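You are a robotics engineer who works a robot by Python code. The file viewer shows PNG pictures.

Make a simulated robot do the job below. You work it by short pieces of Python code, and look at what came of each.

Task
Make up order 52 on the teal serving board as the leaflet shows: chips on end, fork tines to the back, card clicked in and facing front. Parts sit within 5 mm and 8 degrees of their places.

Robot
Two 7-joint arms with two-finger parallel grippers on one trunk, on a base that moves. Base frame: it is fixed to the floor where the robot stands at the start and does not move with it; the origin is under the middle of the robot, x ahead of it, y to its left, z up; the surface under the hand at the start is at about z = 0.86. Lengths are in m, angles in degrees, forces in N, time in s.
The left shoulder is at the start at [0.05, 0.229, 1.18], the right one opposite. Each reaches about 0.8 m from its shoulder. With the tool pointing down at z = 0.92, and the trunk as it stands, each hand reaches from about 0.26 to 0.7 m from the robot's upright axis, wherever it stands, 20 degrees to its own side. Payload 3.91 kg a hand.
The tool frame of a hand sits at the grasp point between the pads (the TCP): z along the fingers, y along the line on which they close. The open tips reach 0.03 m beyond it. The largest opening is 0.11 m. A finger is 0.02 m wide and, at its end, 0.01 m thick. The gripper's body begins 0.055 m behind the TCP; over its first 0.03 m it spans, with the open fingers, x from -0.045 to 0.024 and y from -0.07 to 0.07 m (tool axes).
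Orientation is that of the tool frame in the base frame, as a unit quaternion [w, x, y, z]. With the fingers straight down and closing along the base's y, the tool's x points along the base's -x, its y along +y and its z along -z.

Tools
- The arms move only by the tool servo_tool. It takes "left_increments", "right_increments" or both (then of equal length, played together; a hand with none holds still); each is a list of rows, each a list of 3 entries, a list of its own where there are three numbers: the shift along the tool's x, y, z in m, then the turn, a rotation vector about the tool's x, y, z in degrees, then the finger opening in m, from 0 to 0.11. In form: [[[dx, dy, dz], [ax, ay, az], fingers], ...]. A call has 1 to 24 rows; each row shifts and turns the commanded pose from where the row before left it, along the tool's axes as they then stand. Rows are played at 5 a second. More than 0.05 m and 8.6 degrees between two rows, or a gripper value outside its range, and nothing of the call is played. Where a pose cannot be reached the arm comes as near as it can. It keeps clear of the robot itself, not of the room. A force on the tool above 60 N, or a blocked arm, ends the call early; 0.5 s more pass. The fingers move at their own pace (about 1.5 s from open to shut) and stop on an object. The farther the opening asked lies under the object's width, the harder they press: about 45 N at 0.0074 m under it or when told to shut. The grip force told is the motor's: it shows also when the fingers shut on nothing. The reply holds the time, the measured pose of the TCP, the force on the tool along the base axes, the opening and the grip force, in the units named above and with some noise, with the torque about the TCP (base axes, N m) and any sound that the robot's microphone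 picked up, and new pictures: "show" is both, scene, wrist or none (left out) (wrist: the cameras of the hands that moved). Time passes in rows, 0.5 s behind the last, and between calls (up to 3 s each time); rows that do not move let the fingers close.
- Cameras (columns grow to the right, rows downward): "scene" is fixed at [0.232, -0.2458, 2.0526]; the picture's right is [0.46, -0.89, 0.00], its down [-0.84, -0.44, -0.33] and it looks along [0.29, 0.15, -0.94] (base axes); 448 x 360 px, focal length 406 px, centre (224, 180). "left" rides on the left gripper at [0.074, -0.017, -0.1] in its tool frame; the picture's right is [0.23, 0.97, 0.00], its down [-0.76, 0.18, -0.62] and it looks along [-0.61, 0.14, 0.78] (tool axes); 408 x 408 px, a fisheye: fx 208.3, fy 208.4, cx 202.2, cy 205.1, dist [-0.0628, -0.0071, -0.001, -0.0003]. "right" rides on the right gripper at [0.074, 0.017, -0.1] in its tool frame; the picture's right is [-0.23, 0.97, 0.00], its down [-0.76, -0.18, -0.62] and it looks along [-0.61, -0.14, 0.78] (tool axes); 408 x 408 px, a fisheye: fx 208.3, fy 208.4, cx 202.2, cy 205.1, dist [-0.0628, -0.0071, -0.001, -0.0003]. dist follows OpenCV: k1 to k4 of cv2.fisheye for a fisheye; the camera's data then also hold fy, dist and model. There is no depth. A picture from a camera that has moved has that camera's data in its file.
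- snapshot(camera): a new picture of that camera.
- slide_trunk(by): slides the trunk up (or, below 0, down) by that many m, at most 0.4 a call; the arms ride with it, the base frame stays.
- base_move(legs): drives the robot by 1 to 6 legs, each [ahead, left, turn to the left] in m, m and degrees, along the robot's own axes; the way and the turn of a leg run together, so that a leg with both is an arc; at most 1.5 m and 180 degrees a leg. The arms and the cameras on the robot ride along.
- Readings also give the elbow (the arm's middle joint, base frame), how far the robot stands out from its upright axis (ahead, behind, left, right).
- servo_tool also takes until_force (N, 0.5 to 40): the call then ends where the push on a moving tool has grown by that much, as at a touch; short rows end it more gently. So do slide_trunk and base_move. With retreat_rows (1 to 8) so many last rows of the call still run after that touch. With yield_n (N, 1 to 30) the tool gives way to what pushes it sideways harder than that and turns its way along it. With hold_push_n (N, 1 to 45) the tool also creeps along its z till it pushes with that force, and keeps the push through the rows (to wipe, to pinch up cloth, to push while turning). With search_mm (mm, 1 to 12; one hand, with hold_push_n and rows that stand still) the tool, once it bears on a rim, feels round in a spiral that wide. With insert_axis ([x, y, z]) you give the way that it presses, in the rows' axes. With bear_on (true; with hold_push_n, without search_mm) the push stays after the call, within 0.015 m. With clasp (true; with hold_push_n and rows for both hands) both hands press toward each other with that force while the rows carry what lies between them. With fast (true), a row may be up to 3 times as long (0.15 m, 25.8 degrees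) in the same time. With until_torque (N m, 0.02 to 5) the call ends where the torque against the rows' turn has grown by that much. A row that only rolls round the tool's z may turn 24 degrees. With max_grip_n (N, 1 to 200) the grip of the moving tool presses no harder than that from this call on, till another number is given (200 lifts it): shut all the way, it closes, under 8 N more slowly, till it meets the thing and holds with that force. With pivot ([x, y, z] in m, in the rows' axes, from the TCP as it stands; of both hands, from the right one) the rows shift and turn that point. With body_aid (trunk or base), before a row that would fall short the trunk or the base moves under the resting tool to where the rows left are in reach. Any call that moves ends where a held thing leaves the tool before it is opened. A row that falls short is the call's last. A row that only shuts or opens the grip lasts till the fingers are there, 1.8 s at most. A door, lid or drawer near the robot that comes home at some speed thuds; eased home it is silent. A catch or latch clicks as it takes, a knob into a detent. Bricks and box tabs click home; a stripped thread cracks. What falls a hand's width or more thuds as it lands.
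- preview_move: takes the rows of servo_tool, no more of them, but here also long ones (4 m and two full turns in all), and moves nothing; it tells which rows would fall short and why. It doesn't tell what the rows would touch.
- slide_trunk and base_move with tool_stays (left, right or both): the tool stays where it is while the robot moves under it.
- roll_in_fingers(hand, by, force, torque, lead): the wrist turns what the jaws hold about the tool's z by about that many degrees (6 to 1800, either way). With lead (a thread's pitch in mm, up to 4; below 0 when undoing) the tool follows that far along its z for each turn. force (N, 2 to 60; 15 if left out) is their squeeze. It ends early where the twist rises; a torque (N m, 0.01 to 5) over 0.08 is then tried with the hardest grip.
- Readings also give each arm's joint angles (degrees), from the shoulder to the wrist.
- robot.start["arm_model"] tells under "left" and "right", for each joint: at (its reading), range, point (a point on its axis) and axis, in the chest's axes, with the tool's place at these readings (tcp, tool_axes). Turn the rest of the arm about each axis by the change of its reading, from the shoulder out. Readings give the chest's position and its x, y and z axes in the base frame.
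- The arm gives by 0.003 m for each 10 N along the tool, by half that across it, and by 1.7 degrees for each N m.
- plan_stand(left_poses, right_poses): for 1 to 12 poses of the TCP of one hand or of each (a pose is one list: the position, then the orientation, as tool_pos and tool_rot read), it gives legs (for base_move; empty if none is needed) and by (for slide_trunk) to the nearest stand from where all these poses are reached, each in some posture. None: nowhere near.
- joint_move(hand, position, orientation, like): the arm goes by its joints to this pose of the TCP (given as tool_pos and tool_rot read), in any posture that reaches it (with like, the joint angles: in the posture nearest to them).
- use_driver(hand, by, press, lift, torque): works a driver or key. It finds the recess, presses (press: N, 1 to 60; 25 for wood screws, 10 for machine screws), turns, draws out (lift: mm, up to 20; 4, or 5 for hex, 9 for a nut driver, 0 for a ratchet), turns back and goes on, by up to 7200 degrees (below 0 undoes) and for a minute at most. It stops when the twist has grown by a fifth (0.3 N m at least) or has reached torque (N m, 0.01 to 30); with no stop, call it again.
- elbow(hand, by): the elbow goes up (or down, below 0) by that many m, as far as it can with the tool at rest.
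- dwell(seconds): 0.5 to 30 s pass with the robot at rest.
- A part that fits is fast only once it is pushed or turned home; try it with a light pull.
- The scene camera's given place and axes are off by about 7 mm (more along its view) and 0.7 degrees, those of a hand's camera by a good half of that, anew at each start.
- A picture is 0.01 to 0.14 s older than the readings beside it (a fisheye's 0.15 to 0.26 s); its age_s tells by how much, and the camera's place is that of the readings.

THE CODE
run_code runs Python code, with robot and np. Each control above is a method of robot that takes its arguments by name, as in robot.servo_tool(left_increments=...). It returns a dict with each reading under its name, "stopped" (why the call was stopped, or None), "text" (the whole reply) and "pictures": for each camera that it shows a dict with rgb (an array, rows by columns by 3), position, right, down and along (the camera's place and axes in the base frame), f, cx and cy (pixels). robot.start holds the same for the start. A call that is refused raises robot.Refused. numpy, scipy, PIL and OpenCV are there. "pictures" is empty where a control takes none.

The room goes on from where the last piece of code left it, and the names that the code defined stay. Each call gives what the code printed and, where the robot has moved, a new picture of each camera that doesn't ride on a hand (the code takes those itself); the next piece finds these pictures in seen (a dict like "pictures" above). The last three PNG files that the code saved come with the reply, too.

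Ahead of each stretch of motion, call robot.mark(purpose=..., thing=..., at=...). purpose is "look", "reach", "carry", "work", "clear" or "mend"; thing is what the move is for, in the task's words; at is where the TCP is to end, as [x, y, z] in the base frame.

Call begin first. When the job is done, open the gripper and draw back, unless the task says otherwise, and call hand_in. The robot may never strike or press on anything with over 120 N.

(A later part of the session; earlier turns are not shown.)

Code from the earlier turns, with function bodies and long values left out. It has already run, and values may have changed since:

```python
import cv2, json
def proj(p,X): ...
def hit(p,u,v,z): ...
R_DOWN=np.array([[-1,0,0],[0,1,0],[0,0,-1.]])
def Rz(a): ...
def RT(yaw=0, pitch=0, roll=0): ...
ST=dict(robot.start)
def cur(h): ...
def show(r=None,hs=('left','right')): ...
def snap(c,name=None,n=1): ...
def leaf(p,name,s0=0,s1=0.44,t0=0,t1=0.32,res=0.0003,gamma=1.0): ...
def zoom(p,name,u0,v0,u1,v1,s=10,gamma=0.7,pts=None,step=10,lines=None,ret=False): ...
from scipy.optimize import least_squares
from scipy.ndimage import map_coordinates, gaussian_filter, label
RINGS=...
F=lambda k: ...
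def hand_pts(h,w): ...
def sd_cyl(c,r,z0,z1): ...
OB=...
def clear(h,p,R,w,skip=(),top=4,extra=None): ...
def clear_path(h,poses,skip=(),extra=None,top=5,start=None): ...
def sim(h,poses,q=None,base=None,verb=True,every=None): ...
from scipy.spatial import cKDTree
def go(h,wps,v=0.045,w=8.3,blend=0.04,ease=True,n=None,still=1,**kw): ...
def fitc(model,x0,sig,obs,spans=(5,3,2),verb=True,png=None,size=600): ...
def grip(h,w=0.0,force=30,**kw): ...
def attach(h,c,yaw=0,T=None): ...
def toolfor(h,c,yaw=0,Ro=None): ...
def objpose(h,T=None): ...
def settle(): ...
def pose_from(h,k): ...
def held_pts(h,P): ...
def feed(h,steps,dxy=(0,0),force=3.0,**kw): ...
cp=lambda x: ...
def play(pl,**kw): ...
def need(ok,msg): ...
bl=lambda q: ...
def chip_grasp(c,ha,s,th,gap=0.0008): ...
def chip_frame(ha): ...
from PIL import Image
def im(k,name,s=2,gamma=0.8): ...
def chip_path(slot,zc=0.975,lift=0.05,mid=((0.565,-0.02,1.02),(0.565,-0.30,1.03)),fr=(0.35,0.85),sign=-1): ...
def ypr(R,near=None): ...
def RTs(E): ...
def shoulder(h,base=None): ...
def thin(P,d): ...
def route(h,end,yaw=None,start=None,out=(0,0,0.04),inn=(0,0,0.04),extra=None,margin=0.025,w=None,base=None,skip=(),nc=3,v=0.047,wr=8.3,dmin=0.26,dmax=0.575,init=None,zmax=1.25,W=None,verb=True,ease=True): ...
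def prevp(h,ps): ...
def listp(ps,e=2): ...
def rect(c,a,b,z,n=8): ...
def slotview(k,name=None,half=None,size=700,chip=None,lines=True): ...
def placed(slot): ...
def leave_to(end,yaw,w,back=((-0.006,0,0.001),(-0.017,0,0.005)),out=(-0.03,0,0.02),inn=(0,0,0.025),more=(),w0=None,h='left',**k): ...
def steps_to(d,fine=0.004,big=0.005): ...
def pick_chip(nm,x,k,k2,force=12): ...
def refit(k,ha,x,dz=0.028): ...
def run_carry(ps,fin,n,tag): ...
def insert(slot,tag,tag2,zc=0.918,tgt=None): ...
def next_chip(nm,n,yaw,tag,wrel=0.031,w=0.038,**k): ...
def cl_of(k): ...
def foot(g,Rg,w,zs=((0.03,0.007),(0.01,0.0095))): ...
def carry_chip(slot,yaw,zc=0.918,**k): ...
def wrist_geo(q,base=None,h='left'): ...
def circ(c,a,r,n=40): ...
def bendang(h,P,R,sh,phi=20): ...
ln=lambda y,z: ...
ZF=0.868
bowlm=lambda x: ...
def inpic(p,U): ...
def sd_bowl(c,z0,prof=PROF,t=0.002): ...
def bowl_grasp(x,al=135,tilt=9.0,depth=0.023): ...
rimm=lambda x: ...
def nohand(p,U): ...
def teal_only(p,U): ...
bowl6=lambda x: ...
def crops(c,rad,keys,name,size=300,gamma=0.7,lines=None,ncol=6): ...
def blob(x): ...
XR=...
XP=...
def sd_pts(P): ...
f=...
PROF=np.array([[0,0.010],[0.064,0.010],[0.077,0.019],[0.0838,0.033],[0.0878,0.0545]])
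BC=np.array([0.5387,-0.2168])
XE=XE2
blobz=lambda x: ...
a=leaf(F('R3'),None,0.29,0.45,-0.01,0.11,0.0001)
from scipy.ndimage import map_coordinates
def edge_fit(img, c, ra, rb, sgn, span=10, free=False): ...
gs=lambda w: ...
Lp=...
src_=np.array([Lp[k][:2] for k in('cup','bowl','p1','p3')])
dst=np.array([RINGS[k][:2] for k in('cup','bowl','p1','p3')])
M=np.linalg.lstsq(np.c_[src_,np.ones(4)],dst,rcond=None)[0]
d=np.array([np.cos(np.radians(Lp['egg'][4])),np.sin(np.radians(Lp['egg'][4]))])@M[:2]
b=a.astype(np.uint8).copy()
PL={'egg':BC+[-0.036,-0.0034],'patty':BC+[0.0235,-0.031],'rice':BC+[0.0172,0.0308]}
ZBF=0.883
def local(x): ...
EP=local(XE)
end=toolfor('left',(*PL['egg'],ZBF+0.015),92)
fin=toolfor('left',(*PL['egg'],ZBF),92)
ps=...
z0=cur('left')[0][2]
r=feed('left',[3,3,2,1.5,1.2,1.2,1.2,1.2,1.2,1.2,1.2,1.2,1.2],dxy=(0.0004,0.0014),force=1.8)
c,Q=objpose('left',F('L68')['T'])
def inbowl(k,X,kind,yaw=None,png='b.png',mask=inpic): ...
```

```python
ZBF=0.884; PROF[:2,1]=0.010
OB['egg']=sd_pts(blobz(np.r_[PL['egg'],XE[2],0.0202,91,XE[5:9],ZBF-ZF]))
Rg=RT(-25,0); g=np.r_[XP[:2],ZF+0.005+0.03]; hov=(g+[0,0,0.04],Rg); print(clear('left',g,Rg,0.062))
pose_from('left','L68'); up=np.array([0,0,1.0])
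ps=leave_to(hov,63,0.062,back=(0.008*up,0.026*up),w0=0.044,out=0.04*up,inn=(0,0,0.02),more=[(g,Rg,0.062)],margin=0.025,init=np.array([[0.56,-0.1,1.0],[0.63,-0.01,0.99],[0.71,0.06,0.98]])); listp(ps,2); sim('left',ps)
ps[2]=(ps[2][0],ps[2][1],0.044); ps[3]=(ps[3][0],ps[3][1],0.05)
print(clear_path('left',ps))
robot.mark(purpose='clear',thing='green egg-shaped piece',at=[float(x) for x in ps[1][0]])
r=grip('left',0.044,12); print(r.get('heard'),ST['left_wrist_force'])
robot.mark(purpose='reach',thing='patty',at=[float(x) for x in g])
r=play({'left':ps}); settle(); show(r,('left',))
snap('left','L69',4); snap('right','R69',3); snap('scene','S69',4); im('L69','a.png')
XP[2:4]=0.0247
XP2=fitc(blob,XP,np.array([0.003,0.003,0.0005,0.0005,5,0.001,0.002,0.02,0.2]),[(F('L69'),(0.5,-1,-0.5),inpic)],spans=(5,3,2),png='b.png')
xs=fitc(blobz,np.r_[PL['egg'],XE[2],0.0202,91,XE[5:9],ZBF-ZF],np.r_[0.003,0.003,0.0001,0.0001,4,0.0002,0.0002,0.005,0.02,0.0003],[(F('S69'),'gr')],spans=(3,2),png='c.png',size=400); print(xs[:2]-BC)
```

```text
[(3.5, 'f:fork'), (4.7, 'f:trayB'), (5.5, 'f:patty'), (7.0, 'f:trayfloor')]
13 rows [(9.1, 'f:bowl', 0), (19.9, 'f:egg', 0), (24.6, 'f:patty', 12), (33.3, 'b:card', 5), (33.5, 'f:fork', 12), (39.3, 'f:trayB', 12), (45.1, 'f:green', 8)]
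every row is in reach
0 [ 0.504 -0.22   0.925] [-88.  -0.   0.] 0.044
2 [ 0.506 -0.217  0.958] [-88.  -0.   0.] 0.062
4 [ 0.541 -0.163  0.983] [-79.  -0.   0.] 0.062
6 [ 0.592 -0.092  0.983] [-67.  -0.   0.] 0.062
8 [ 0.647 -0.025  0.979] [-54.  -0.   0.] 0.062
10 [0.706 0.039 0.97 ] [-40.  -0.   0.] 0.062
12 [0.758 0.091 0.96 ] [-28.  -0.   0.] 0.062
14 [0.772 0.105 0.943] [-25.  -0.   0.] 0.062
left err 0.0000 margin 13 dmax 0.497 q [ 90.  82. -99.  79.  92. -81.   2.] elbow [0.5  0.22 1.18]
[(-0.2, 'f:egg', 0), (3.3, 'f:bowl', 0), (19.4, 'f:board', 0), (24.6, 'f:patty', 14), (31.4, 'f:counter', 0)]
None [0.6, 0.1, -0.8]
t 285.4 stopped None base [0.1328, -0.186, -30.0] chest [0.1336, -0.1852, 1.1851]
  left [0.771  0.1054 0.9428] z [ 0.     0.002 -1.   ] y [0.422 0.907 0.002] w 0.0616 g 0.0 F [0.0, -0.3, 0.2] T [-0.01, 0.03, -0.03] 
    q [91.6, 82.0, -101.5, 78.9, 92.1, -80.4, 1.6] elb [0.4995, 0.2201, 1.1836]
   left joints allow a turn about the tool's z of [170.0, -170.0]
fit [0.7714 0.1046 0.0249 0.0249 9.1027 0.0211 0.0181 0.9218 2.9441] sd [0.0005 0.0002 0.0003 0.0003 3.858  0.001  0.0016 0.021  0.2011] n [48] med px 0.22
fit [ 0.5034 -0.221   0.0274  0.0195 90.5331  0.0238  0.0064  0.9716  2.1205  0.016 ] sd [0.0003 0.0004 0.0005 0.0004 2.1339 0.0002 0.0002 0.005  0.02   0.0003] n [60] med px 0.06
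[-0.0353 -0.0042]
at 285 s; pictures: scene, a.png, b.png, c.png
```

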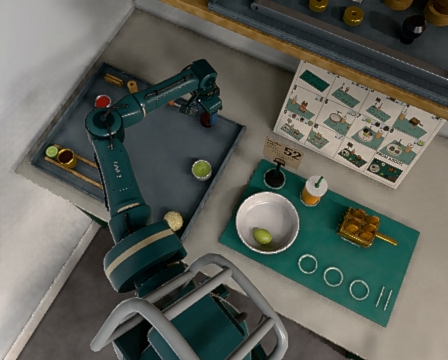

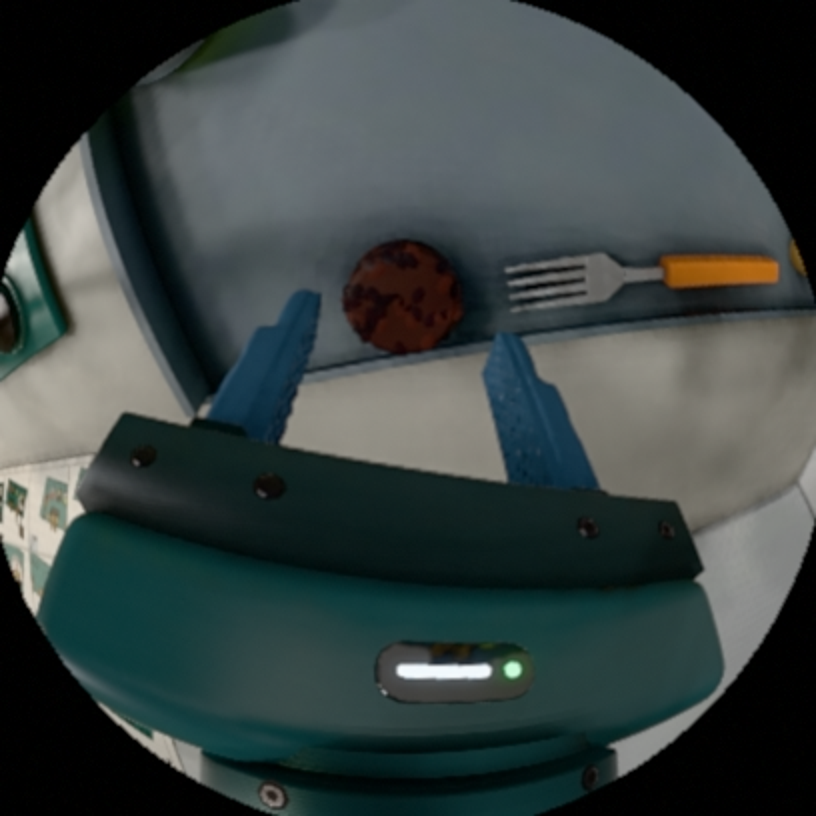

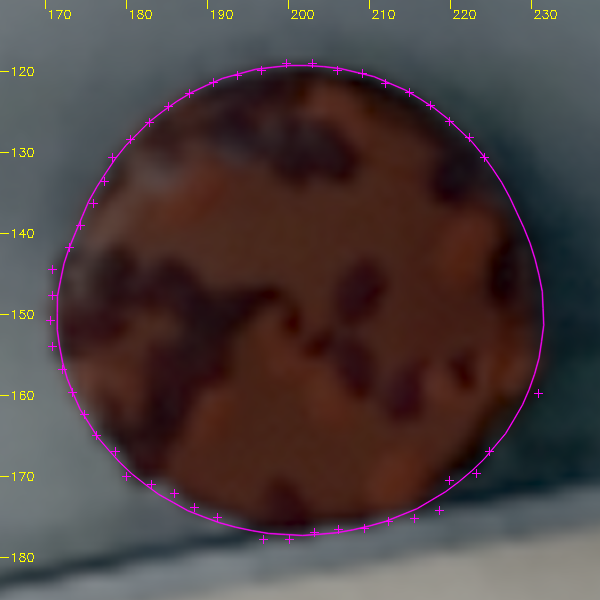

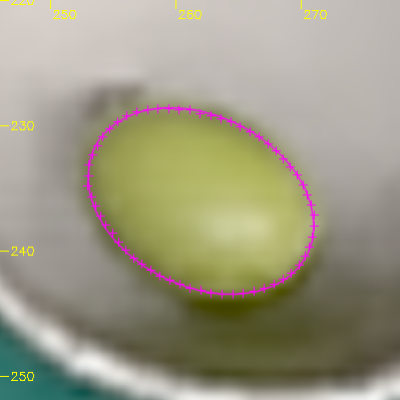

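```python
p=F('L69'); tips=[hit(p,u,v,0.876) for u,v in((252.5,135),(253.5,141.5),(254.5,148),(255.5,154.5))]; print(np.round(tips,4))
XP=XP2; pose_from('left','L69'); g=np.r_[XP[:2],ZF+0.005+0.03]
f,_=hand_pts('left',0.058); d=cKDTree((g+f@Rg.T)[:,:2]).query(np.array(tips)[:,:2])[0]; print(d); need(d.min()>0.003,'fork')
r=go('left',[(g,Rg,0.058)],v=0.016,still=0); print(cur('left')[0],ST['left_wrist_force'])
r=grip('left',0.0,12); settle(); show(None,('left',)); print(ST['left_mean force'])
snap('left','L70',4); im('L70','a.png')
sgz=np.r_[0.003,0.003,0.0001,0.0001,4,0.0002,0.0002,0.005,0.02,0.0007]
xp=fitc(blobz,np.r_[XP,0],sgz,[(F('L70'),(0.5,-1,-0.5),inpic)],spans=(5,3,2),png='b.png'); print(F('L70')['T'][0])
```

```text
[[0.7681 0.1502 0.876 ]
 [0.7744 0.1505 0.876 ]
 [0.7809 0.1508 0.876 ]
 [0.7875 0.1511 0.876 ]]
[0.0103 0.005  0.0013 0.0045]
Traceback (most recent call last):
  File "code146", line 3, in <module>
    f,_=hand_pts('left',0.058); d=cKDTree((g+f@Rg.T)[:,:2]).query(np.array(tips)[:,:2])[0]; print(d); need(d.min()>0.003,'fork')
                                                                                                      ~~~~^^^^^^^^^^^^^^^^^^^^^^
  File "code74", line 14, in need
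    if not ok: raise Halt(msg)
               ^^^^^^^^^^^^^^^
Halt: fork
at 285 s; pictures: none, as the robot has not moved
```

```python
Pf=g+f@Rg.T; d=cKDTree(Pf[Pf[:,2]<0.89][:,:2]).query(np.array(tips)[:,:2])[0]; print(d); need(d.min()>0.003,'fork')
r=go('left',[(g,Rg,0.058)],v=0.016,still=0); print(cur('left')[0],ST['left_wrist_force'])
r=grip('left',0.0,12); settle(); show(None,('left',)); print(ST['left_mean force'])
snap('left','L70',4); im('L70','a.png')
sgz=np.r_[0.003,0.003,0.0001,0.0001,4,0.0002,0.0002,0.005,0.02,0.0007]
xp=fitc(blobz,np.r_[XP,0],sgz,[(F('L70'),(0.5,-1,-0.5),inpic)],spans=(5,3,2),png='b.png'); print(F('L70')['T'][0])
```

```text
[0.0123 0.0077 0.0069 0.01  ]
[0.7711 0.1034 0.9025] [0.1, -0.2, -0.8]
t 288.3 stopped None base [0.1328, -0.186, -30.0] chest [0.1336, -0.1852, 1.1851]
  left [0.7711 0.1033 0.9025] z [-0.002  0.002 -1.   ] y [0.422 0.907 0.002] w 0.0469 g 11.0 F [0.4, 0.3, -0.2] T [0.02, 0.0, 0.02] 
    q [86.4, 80.1, -103.0, 77.0, 93.2, -73.9, 1.4] elb [0.5044, 0.2129, 1.1765]
[-0.06, -0.2, 0.36]
fit [ 0.7709  0.1036  0.0249  0.0249  8.606   0.0211  0.0181  0.9216  2.9441 -0.0001] sd [0.0003 0.0002 0.0001 0.0001 3.1862 0.0002 0.0002 0.0049 0.02   0.0005] n [35] med px 0.12
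[0.7718 0.1036 0.9032]
at 288 s; pictures: scene, a.png, b.png
```

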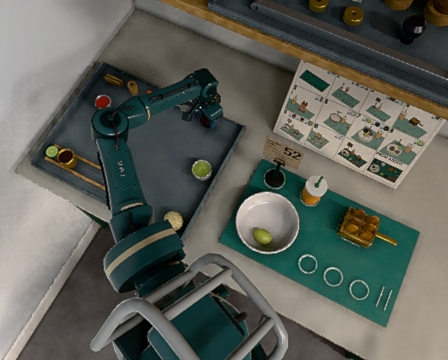

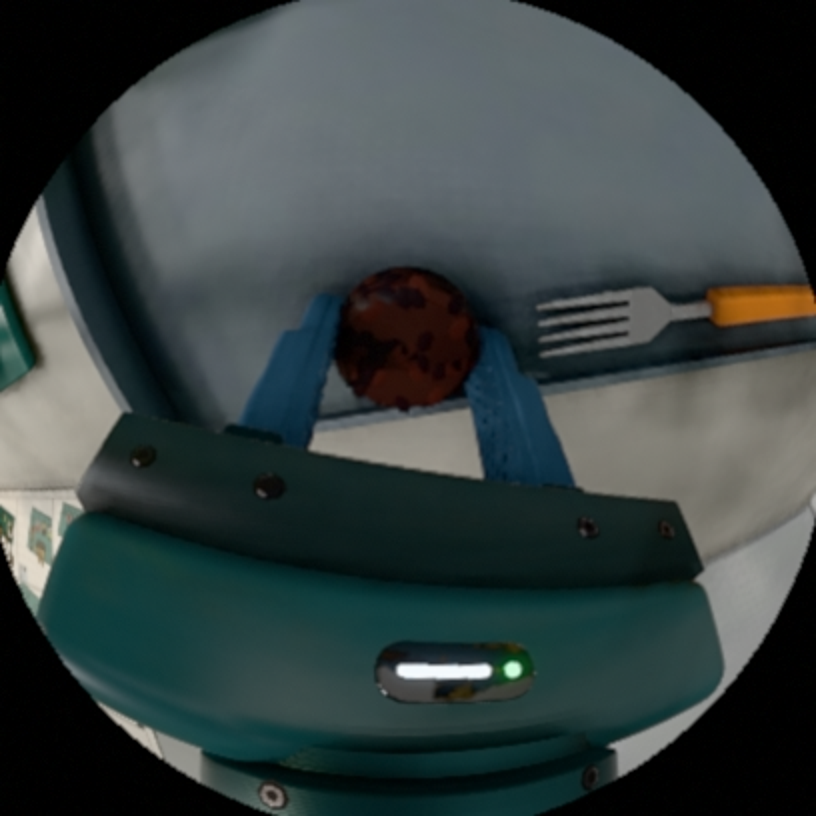

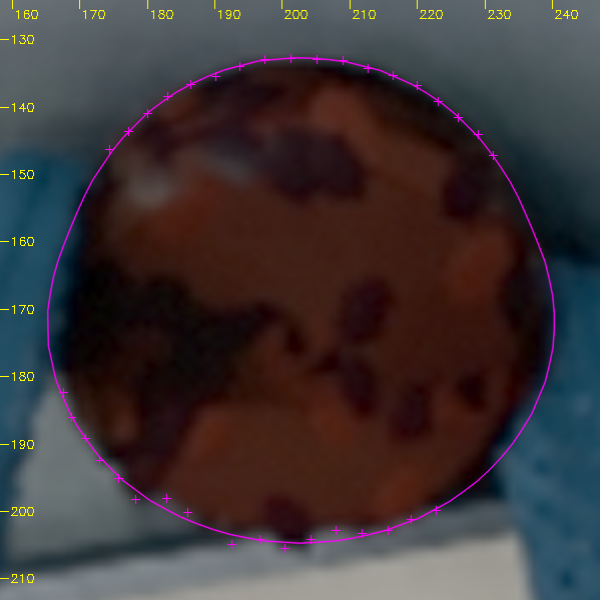

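```python
pose_from('left','L70'); attach('left',(xp[0]+0.0003,xp[1],ZF),0); OB.pop('patty',None)
PP=local(XP); end=toolfor('left',(*PL['patty'],ZBF+0.014),-23); fin=toolfor('left',(*PL['patty'],ZBF),-23); print(clear('left',*fin,0.054))
ps=route('left',end,yaw=-23,extra=held_pts('left',PP),out=(0,0,0.06),inn=(0,0,0.06),margin=0.025,v=0.045,level=True,init=np.array([[0.69,0.03,0.98],[0.61,-0.07,0.99],[0.575,-0.17,0.99]])); listp(ps,2); sim('left',ps)
need(prevp('left',ps+[(*fin,0.0)]),'reach')
robot.mark(purpose='carry',thing='patty',at=[float(x) for x in fin[0]])
r=play({'left':ps}); settle(); show(r,('left',)); print(ST['left_mean force'])
snap('left','L71',4); im('L71','a.png')
xp2,xb=inbowl('L71',XP,'dark'); print(PL['patty']-BC)
```

```text
[(5.1, 'f:bowl'), (19.1, 'f:board'), (24.1, 'f:egg'), (31.1, 'f:counter')]
14 rows [(7.0, 'x:trayfloor', 0), (8.0, 'x:trayB', 0), (12.1, 'f:trayfloor', 0), (12.4, 'x:bowl', 13), (15.0, 'x:counter', 0), (18.7, 'f:trayB', 0), (19.2, 'f:bowl', 13)]
0 [0.771 0.103 0.918] [-25.  -0.   0.] 0.0
2 [0.736 0.067 0.962] [-28.  -0.   0.] 0.0
4 [0.677 0.004 0.973] [-32.  -0.   0.] 0.0
6 [ 0.625 -0.063  0.986] [-36.  -0.   0.] 0.0
8 [ 0.589 -0.142  0.989] [-41.  -0.   0.] 0.0
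10 [ 0.568 -0.224  0.983] [-47.  -0.   0.] 0.0
12 [ 0.563 -0.248  0.942] [-48.  -0.   0.] 0.0
13 [ 0.563 -0.248  0.933] [-48.  -0.   0.] 0.0
left err 0.0000 margin 21 dmax 0.499 q [ 86.  44. -97. 114.  84. -82.  52.] elbow [0.6  0.05 1.17]
every row is in reach
t 292.1 stopped None base [0.1328, -0.186, -30.0] chest [0.1343, -0.1857, 1.1864]
  left [ 0.5625 -0.2479  0.9332] z [ 0.002 -0.001 -1.   ] y [0.741 0.672 0.001] w 0.0469 g 11.7 F [0.1, 0.6, 0.3] T [0.0, 0.0, 0.01] 
    q [88.6, 44.3, -100.3, 114.5, 84.2, -80.1, 52.8] elb [0.5987, 0.0454, 1.1755]
   left joints allow a turn about the tool's z of [220.0, -120.0]
[-0.03, 0.31, -0.04]
fit [  0.5625  -0.2479   0.0249   0.0249 -22.8886   0.0211   0.0181   0.922    2.944    0.0295] sd [0.0003 0.0003 0.0001 0.0001 3.234  0.0002 0.0002 0.005  0.02   0.0007] n [32] med px 0.16
fit [ 0.5393 -0.2166  0.9284  0.0203 -0.0452] sd [0.0002 0.0003 0.0001 0.1944 0.1905] n [31] med px 0.13
rel [ 0.0232 -0.0313] kin [ 0.0232 -0.0311] yaw -22.888595675384984 z 0.8975076800225598
[ 0.0235 -0.031 ]
at 292 s; pictures: scene, a.png, b.png
```

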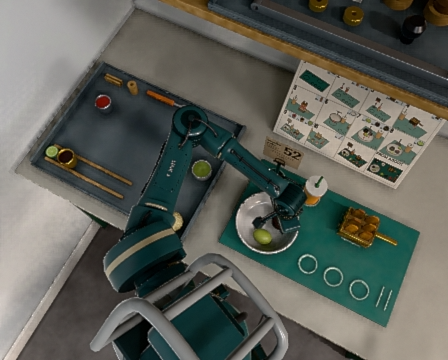

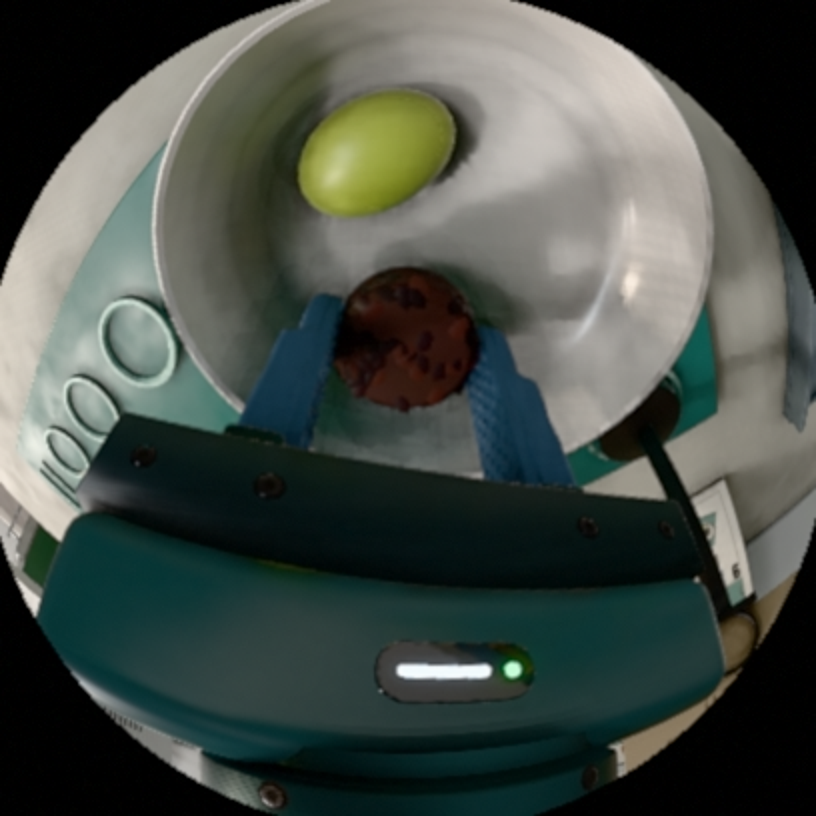

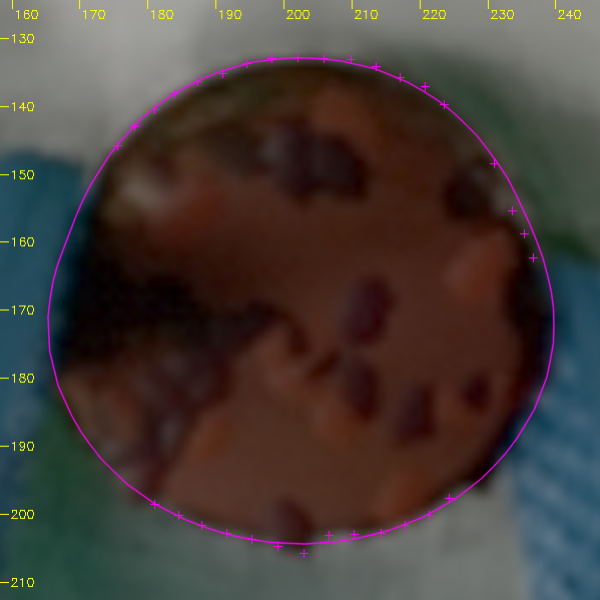

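```python
pose_from('left','L71'); z0=cur('left')[0][2]
r=feed('left',[3.5,3.5,2.5,1.5,1.2,1,1,1,1,1,1],dxy=(0.0002,0.0002),force=1.8); show(None,('left',)); print('sank',z0-cur('left')[0][2])
snap('left','L72',4); xp2,xb=inbowl('L72',XP,'dark'); pose_from('left','L72')
XR2=fitc(blob,XR,np.array([0.002,0.002,0.001,0.001,20,0.002,0.003,0.05,0.5]),[(F('L65'),'or',inpic),(F('L66'),'or',inpic),(F('L3'),'or',inpic),(F('R9'),'or',inpic),(F('L36'),'or',inpic)],spans=(4,3,2),png='a.png',size=380)
OB['patty']=sd_cyl(PL['patty'],0.025,ZBF,ZBF+0.0215)
def rice_grasp(psi,th,zc=0.015,deep=0.006):
    R=RT(psi,th); G=np.r_[XR2[:2],ZF+zc]; return G-R[:,2]*(0.03-deep),R
for psi,th in((19,-22),(19,-27),(5,-27),(-10,-30),(-161,27)):
    g,Rg=rice_grasp(psi,th); sh=shoulder('left'); print(psi,th,g,'d %.3f'%np.linalg.norm(g-0.19*Rg[:,2]-sh),bendang('left',g[None],Rg[None],sh),clear('left',g,Rg,0.068,skip=('rice',)))
    attach('left',(*XR2[:2],ZF),0,(g,Rg))
    for dy in(20,40):
        fin=toolfor('left',(*PL['rice'],ZBF),dy); print('     ',dy,clear('left',*fin,0.064,skip=('rice',)),'d %.3f'%np.linalg.norm(fin[0]-0.19*fin[1][:,2]-sh))
```

```text
t 294.4 stopped stopped in row 9 (left hand): the force on the tool changed by as much as was asked; the commanded pose now lies on the row's line, as far along as the tool got base [0.1328, -0.186, -30.0] chest [0.1343, -0.1857, 1.1863]
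  left [ 0.5626 -0.2475  0.9191] z [ 0.  0. -1.] y [0.741 0.672 0.   ] w 0.0469 g 11.4 F [1.6, 0.4, -0.3] T [0.02, 0.02, 0.04] 
    q [87.0, 44.0, -101.1, 113.7, 82.5, -78.8, 52.7] elb [0.5976, 0.0442, 1.1688]
sank 0.014576596169418421
fit [  0.5629  -0.248    0.0249   0.0249 -21.5653   0.021    0.0181   0.9215   2.9438   0.0145] sd [0.0003 0.0002 0.0001 0.0001 3.2239 0.0002 0.0002 0.005  0.02   0.0007] n [35] med px 0.13
fit [ 0.5394 -0.2171  0.9277 -0.0373  0.0579] sd [0.0003 0.0003 0.0001 0.2003 0.1975] n [25] med px 0.15
rel [ 0.0235 -0.0309] kin [ 0.0235 -0.031 ] yaw -21.565333400706518 z 0.8825237504722937
fit [ 0.4258  0.0354  0.0277  0.0288 -0.1063  0.0357  0.0065  0.9317  3.7575] sd [0.0001 0.0002 0.0002 0.0003 3.4285 0.0008 0.002  0.0147 0.3775] n [49, 32, 60, 60, 25] med px 0.25
19 -22 [0.4343 0.0384 0.9053] d 0.246 [70.5071] [(2.8, 'f:trayR'), (7.7, 'f:trayfloor'), (15.7, 'f:counter'), (17.0, 'f:trayF')]
      20 [(0.7, 'f:patty'), (1.8, 'b:card'), (3.2, 'f:bowl'), (19.7, 'f:board')] d 0.360
      40 [(5.7, 'f:bowl'), (13.2, 'f:patty'), (19.5, 'f:egg'), (19.7, 'f:board')] d 0.335
19 -27 [0.4361 0.039  0.9044] d 0.265 [72.9727] [(2.9, 'f:trayR'), (7.1, 'f:trayfloor'), (15.1, 'f:counter'), (17.3, 'f:trayF')]
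      20 [(-11.7, 'b:card'), (0.6, 'f:patty'), (2.9, 'f:bowl'), (19.1, 'f:board')] d 0.371
      40 [(5.1, 'f:bowl'), (13.1, 'f:patty'), (15.9, 'b:card'), (19.1, 'f:board')] d 0.341
5 -27 [0.4367 0.0364 0.9044] d 0.263 [76.1028] [(2.8, 'f:trayR'), (7.1, 'f:trayfloor'), (15.1, 'f:counter'), (25.9, 'f:trayF')]
      20 [(-13.5, 'b:card'), (-3.9, 'f:patty'), (0.0, 'f:bowl'), (11.7, 'b:stand')] d 0.389
      40 [(-3.9, 'b:card'), (3.9, 'f:patty'), (4.2, 'f:bowl'), (19.1, 'f:board')] d 0.362
-10 -30 [0.4376 0.0334 0.9038] d 0.268 [80.8143] [(1.4, 'f:trayR'), (6.8, 'f:trayfloor'), (14.8, 'f:counter'), (22.9, 'f:trayF')]
      20 [(-14.9, 'b:card'), (-4.8, 'f:patty'), (-1.9, 'f:bowl'), (-0.7, 'b:stand')] d 0.414
      40 [(-14.8, 'b:card'), (-3.0, 'f:patty'), (-0.3, 'f:bowl'), (8.8, 'b:stand')] d 0.390
-161 27 [0.4361 0.039  0.9044] d 0.265 [72.9727] [(2.9, 'f:trayR'), (7.1, 'f:trayfloor'), (15.1, 'f:counter'), (17.3, 'f:trayF')]
      20 [(-11.7, 'b:card'), (0.6, 'f:patty'), (2.9, 'f:bowl'), (19.1, 'f:board')] d 0.371
      40 [(5.1, 'f:bowl'), (13.1, 'f:patty'), (15.9, 'b:card'), (19.1, 'f:board')] d 0.341
at 294 s; pictures: scene, b.png, a.png
```

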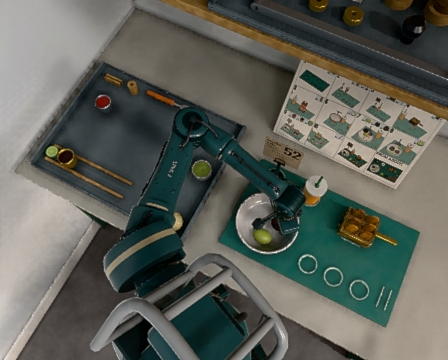

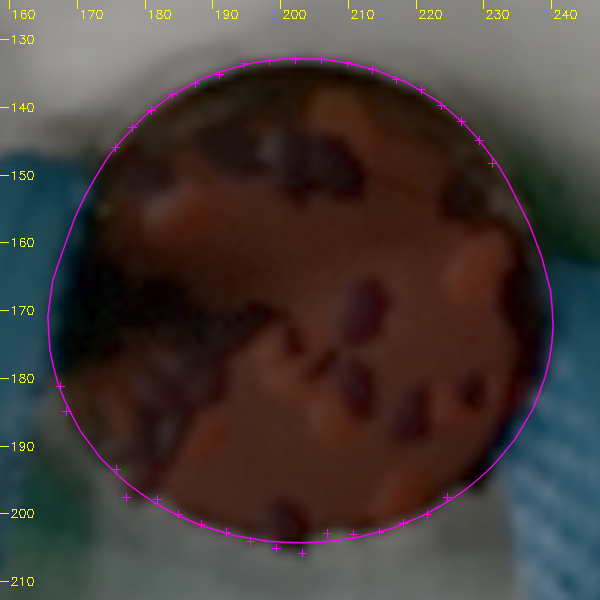

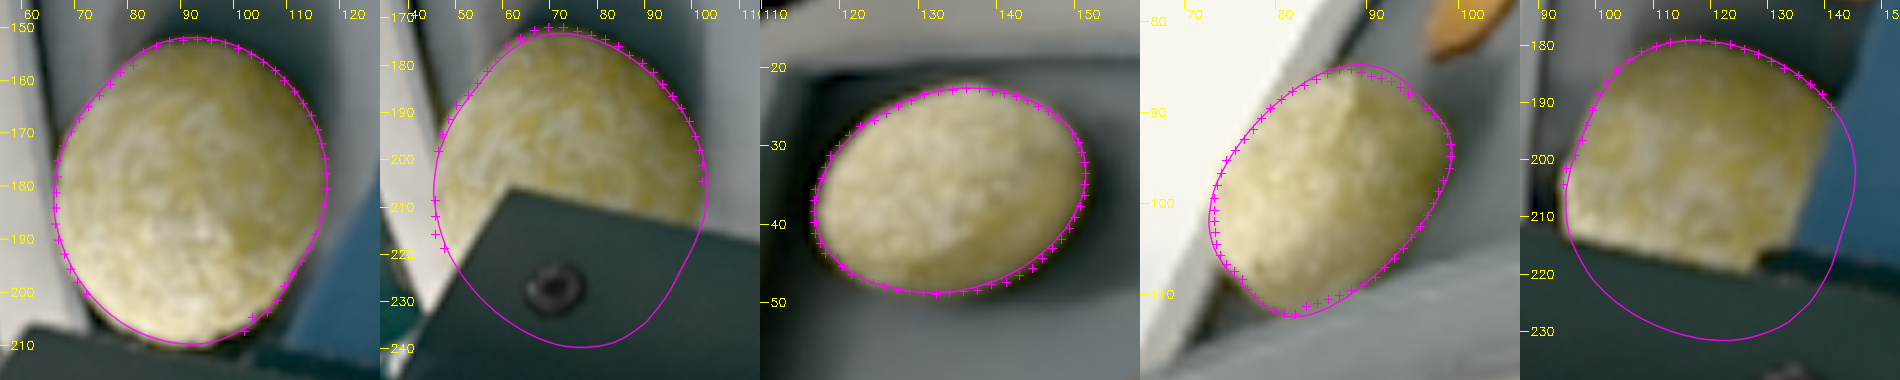

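```python
XR=XR2; g,Rg=rice_grasp(23,-24,deep=0.008); hov=(g-0.045*Rg[:,2],Rg); print(g,clear('left',g,Rg,0.066,skip=('rice',)),np.linalg.norm(hov[0]-0.19*Rg[:,2]-shoulder('left')))
ps=leave_to(hov,71,0.066,back=(0.008*up,0.026*up),w0=0.056,out=0.04*up,inn=-0.015*Rg[:,2],more=[(g,Rg,0.066)],margin=0.022,dmin=0.25,init=np.array([[0.55,-0.15,0.99],[0.52,-0.06,0.98],[0.49,0.02,0.97]])); listp(ps,2); sim('left',ps,every=2)
ps[2]=(ps[2][0],ps[2][1],0.056)
print(clear_path('left',ps)); need(len(ps)<=24,'long')
```

```text
[0.434  0.0389 0.9031] [(4.0, 'f:trayR'), (5.6, 'f:trayfloor'), (13.6, 'f:counter'), (13.8, 'f:trayF')] 0.2559506037963103
13 rows [(14.2, 'f:rice', 12), (15.6, 'f:patty', 0), (18.4, 'f:bowl', 0), (29.3, 'f:trayR', 12), (34.8, 'f:egg', 0), (46.7, 'f:trayfloor', 12), (49.4, 'f:board', 0)]
every row is in reach
0 [ 0.563 -0.248  0.927] [-48.   0.   0.] 0.056
2 [ 0.563 -0.246  0.959] [-47.  -0.  -0.] 0.066
4 [ 0.549 -0.19   0.98 ] [-36.  -4.  -1.] 0.066
6 [ 0.529 -0.123  0.978] [-22.  -9.  -1.] 0.066
8 [ 0.506 -0.06   0.975] [ -8. -14.  -2.] 0.066
10 [ 0.483 -0.005  0.966] [  6. -18.  -1.] 0.066
12 [0.462 0.035 0.957] [ 19. -23.  -0.] 0.066
14 [0.451 0.046 0.944] [ 23. -24.   0.] 0.066
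0 [  87.   44. -100.  114.   83.  -80.   53.] 0.0 [0.6  0.05 1.17] 0.366
2 [ 91.  45. -98. 115.  87. -83.  53.] 0.0 [0.6  0.05 1.19] 0.36
4 [ 93.  55. -97. 123.  93. -87.  61.] 0.0 [0.58 0.1  1.19] 0.326
6 [ 93.  69. -98. 131.  96. -87.  69.] 0.0 [0.54 0.17 1.19] 0.291
8 [ 92.  85. -98. 136.  99. -88.  73.] 0.0 [0.49 0.23 1.18] 0.265
10 [ 88. 101. -98. 138. 101. -87.  73.] 0.0 [0.41 0.27 1.18] 0.255
12 [ 84. 113. -98. 138. 103. -85.  72.] 0.0 [0.35 0.29 1.19] 0.256
14 [  80.  116. -100.  138.  102.  -81.   71.] 0.0 [0.33 0.3  1.2 ] 0.256
left err 0.0000 margin 6 dmax 0.366 q [  80.  116. -100.  138.  102.  -81.   71.] elbow [0.33 0.3  1.2 ]
[(2.4, 'f:patty', 0), (6.3, 'f:bowl', 0), (14.2, 'f:rice', 14), (21.2, 'f:board', 0), (24.8, 'f:egg', 0)]
at 294 s; pictures: scene
```

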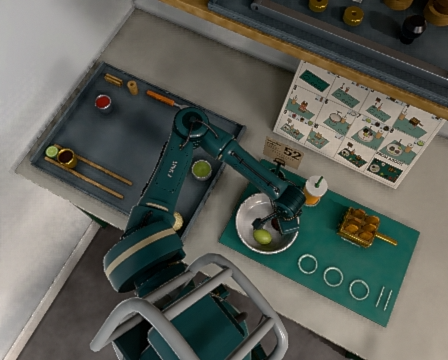

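```python
robot.mark(purpose='clear',thing='patty',at=[float(x) for x in ps[1][0]])
r=grip('left',0.056,12); print(r.get('heard'),ST['left_wrist_force'])
robot.mark(purpose='reach',thing='rice ball',at=[float(x) for x in g])
r=play({'left':ps}); settle(); show(r,('left',))
snap('left','L73',4); snap('right','R73',3); snap('scene','S73',4); im('L73','a.png')
XR2=fitc(blob,XR,np.array([0.003,0.003,0.0005,0.0005,5,0.001,0.002,0.02,0.2]),[(F('L73'),'or',inpic)],spans=(5,3,2),png='b.png')
g,Rg=rice_grasp(23,-24,deep=0.008); p=F('L73'); print(g,p['T'][0],hov[0])
lnx=lambda y,z:proj(p,np.c_[np.linspace(0.39,0.52,20),np.full(20,y),np.full(20,z)])
zoom(p,'c.png',90,60,290,230,4.5,0.6,lines=[proj(p,q) for q in foot(g,Rg,0.064,((0.03,0.007),(0.012,0.0095)))]+[lnx(-0.012,0.868),lnx(-0.012,0.891),lnx(-0.021,0.891)],step=20)
```

```text
None [-0.2, 0.5, 1.2]
t 299.0 stopped None base [0.1328, -0.186, -30.0] chest [0.1342, -0.1845, 1.1843]
  left [0.4518 0.0456 0.9442] z [-0.375 -0.158 -0.913] y [-0.389  0.921  0.001] w 0.0659 g 0.0 F [0.7, -0.6, -0.1] T [-0.01, 0.01, 0.05] 
    q [85.7, 116.3, -103.3, 138.1, 101.7, -84.2, 71.7] elb [0.3307, 0.2972, 1.1872]
   left joints allow a turn about the tool's z of [240.0, -100.0]
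fit [ 0.4262  0.0348  0.0276  0.0283 -0.9189  0.0354  0.0065  0.9317  3.6938] sd [0.0001 0.0002 0.0002 0.0003 2.9277 0.0011 0.0019 0.02   0.2244] n [60] med px 0.21
[0.4345 0.0383 0.9031] [0.4518 0.0457 0.9443] [0.4509 0.0461 0.9442]
at 299 s; pictures: scene, a.png, b.png, c.png
```

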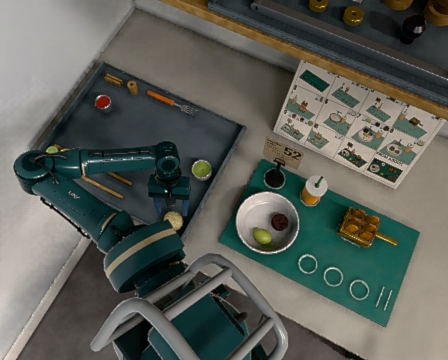

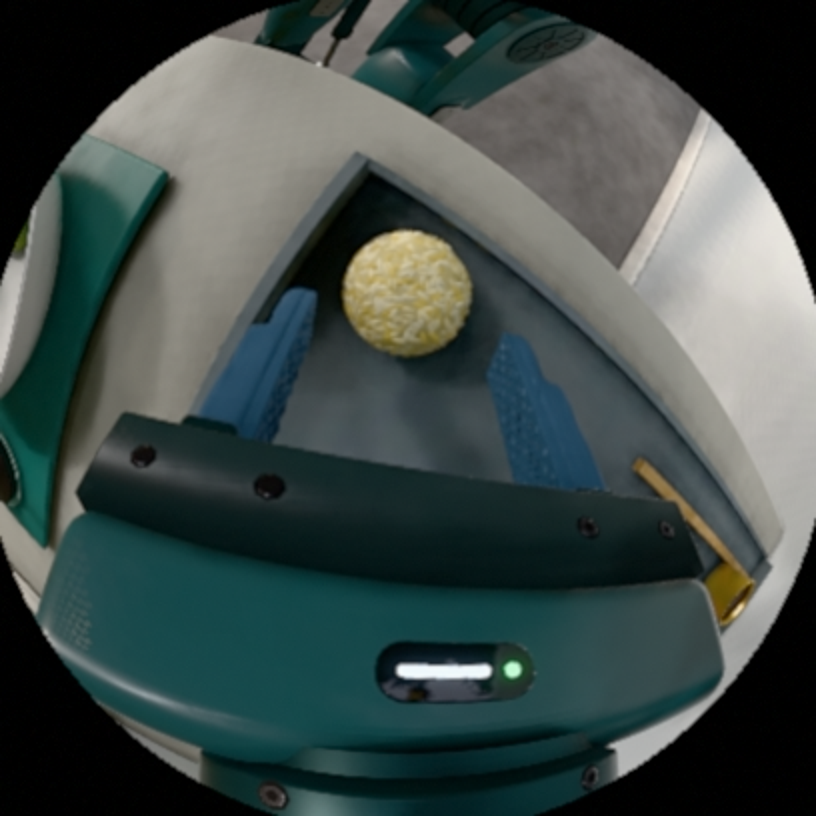

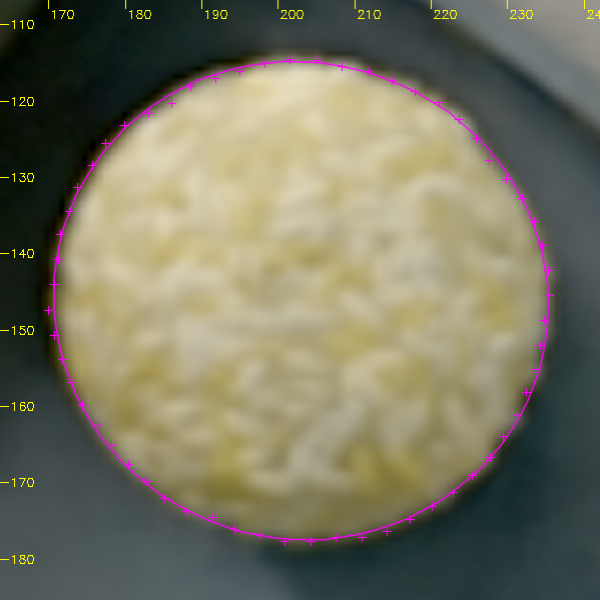

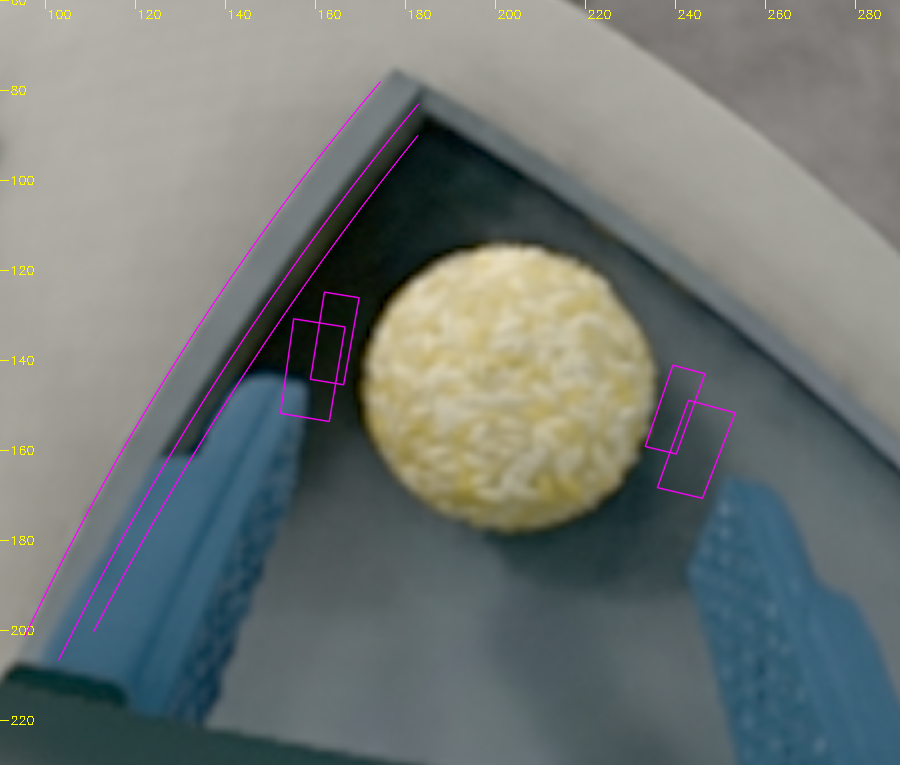

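```python
XR=XR2; pose_from('left','L73')
r=go('left',[(g,Rg,0.066)],v=0.016,still=0); print(cur('left')[0],ST['left_wrist_force'])
r=grip('left',0.0,12); settle(); show(None,('left',)); print(ST['left_mean force'])
snap('left','L74',4); im('L74','a.png')
xr=fitc(blobz,np.r_[XR,0],sgz,[(F('L74'),'or',inpic)],spans=(5,3,2),png='b.png'); print(F('L74')['T'][0])
```

```text
[0.4356 0.0396 0.9026] [0.3, -0.1, -0.7]
t 302.2 stopped None base [0.1328, -0.186, -30.0] chest [0.1342, -0.1845, 1.1848]
  left [0.4356 0.0397 0.9026] z [-0.375 -0.158 -0.913] y [-0.389  0.921  0.001] w 0.0525 g 11.8 F [0.1, 0.6, -0.3] T [0.01, 0.04, -0.01] 
    q [83.4, 113.7, -112.9, 138.6, 93.8, -74.8, 73.2] elb [0.344, 0.2952, 1.1877]
[0.3, 0.45, 0.12]
fit [ 0.4266  0.0356  0.0276  0.0283 -0.6554  0.0354  0.0065  0.9317  3.6929 -0.0006] sd [0.0001 0.0002 0.0001 0.0001 2.6308 0.0002 0.0002 0.005  0.0201 0.0006] n [42] med px 0.23
[0.4354 0.0399 0.902 ]
at 302 s; pictures: scene, a.png, b.png
```

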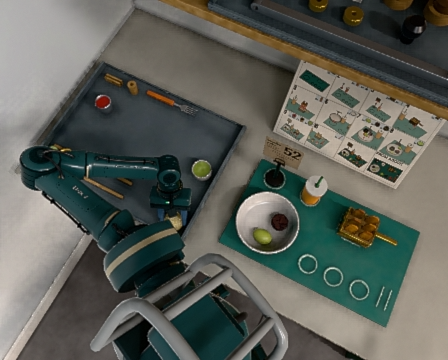

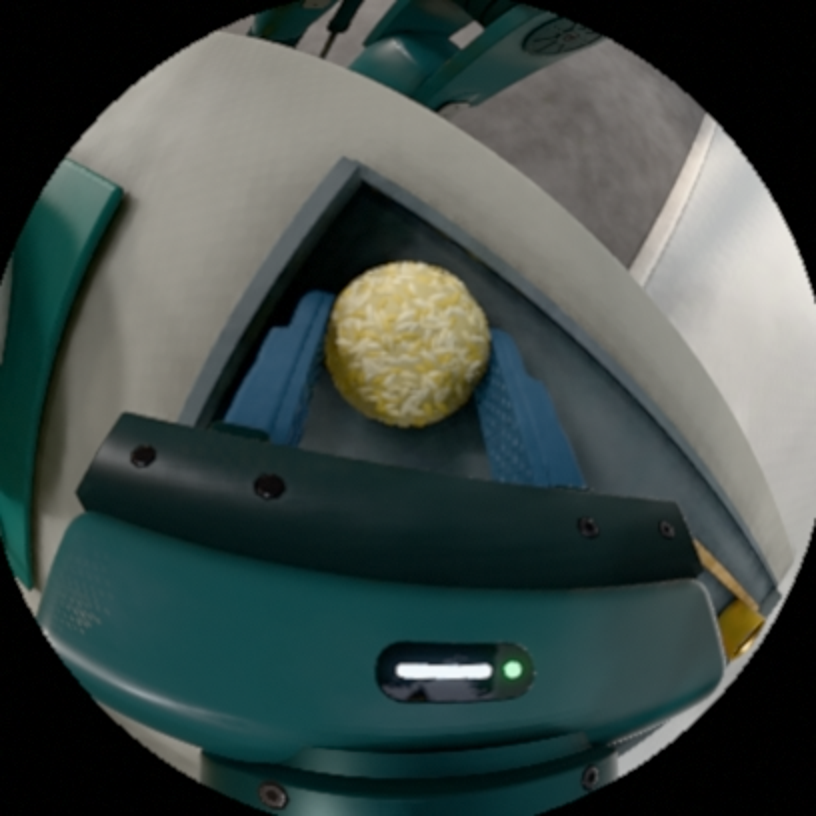

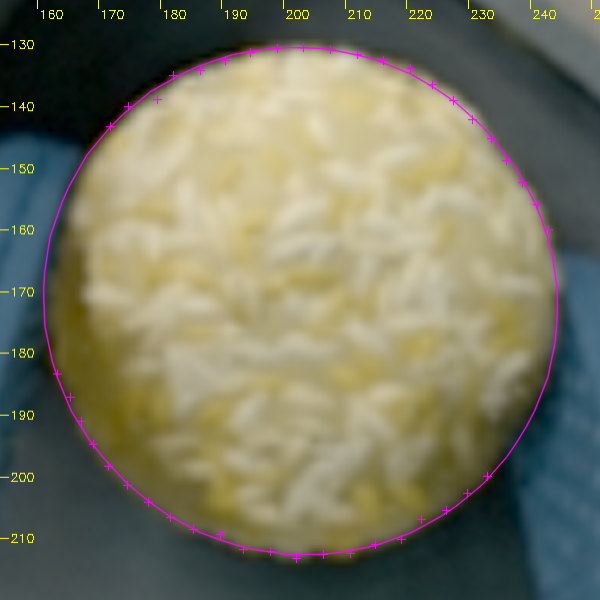

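```python
pose_from('left','L74'); attach('left',(xr[0],xr[1],ZF+xr[9]),0); OB.pop('rice',None); ZBF=0.8835
RP=local(XR); end=toolfor('left',(*PL['rice'],ZBF+0.014),42); fin=toolfor('left',(*PL['rice'],ZBF),42); print(clear('left',*fin,0.061))
ps=route('left',end,yaw=42,extra=held_pts('left',RP),out=(0.008,0.004,0.06),inn=(0,0,0.065),margin=0.022,v=0.04,level=True,dmin=0.25,init=np.array([[0.48,0.02,0.98],[0.53,-0.05,0.99],[0.56,-0.13,0.99]])); listp(ps,1); sim('left',ps)
need(prevp('left',ps+[(*fin,0.0)]),'reach')
cl=clear_path('left',ps[3:],start=ps[2][:2],extra=held_pts('left',RP),top=4); print(cl); need(cl[0][0]>7,'clear')
robot.mark(purpose='carry',thing='rice ball',at=[float(x) for x in fin[0]])
r=play({'left':ps}); settle(); show(r,('left',)); print(ST['left_mean force'])
snap('left','L75',4); im('L75','a.png')
xr2,xb=inbowl('L75',XR,'or'); print(PL['rice']-BC)
```

```text
[(2.6, 'f:bowl'), (15.3, 'f:egg'), (16.6, 'f:board'), (16.6, 'f:patty')]
12 rows [(5.6, 'x:trayfloor', 0), (8.7, 'f:trayfloor', 0), (9.5, 'x:patty', 11), (12.4, 'x:bowl', 11), (13.6, 'x:counter', 0), (14.0, 'x:trayF', 0), (15.6, 'x:egg', 11)]
0 [0.437 0.041 0.915] [ 23. -24.   0.] 0.0
1 [0.445 0.041 0.937] [ 24. -24.   0.] 0.0
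2 [0.472 0.029 0.952] [ 30. -24.   0.] 0.0
3 [ 0.491 -0.001  0.96 ] [ 36. -24.   0.] 0.0
4 [ 0.501 -0.034  0.973] [ 41. -24.   0.] 0.0
5 [ 0.511 -0.068  0.983] [ 46. -24.   0.] 0.0
6 [ 0.525 -0.101  0.985] [ 52. -24.   0.] 0.0
7 [ 0.541 -0.134  0.987] [ 58. -24.   0.] 0.0
8 [ 0.555 -0.166  0.979] [ 63. -24.   0.] 0.0
9 [ 0.559 -0.175  0.956] [ 65. -24.   0.] 0.0
10 [ 0.559 -0.177  0.939] [ 65. -24.   0.] 0.0
11 [ 0.56  -0.177  0.932] [ 65. -24.   0.] 0.0
left err 0.0000 margin 5 dmax 0.326 q [ 78.  72. -93. 123.  94. -61. 142.] elbow [0.53 0.18 1.16]
every row is in reach
[(9.5, 'x:patty', 8), (12.4, 'x:bowl', 8), (15.6, 'x:egg', 8), (16.7, 'f:bowl', 8)]
t 305.5 stopped None base [0.1328, -0.186, -30.0] chest [0.1345, -0.1847, 1.1884]
  left [ 0.5601 -0.1778  0.9324] z [-0.174 -0.365 -0.915] y [-0.905  0.426  0.002] w 0.0525 g 12.3 F [0.2, 1.0, -1.1] T [0.01, 0.0, -0.01] 
    q [85.4, 71.4, -101.6, 122.9, 94.9, -58.0, 141.7] elb [0.5361, 0.1783, 1.1724]
   left joints allow a turn about the tool's z of [310.0, -30.0]
[0.0, -0.07, -0.79]
fit [ 0.5572 -0.1865  0.0276  0.0274 41.3226  0.0354  0.0065  0.9317  3.6937  0.0301] sd [0.0002 0.0001 0.0001 0.0002 2.6801 0.0002 0.0002 0.005  0.02   0.0005] n [41] med px 0.21
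fit [ 0.54   -0.2162  0.9276  0.0139  0.0394] sd [0.0002 0.0003 0.0002 0.1952 0.2077] n [36] med px 0.22
rel [0.0171 0.0297] kin [0.0171 0.0298] yaw 41.32257130687395 z 0.8981465296304537
[0.0172 0.0308]
at 306 s; pictures: scene, a.png, b.png
```

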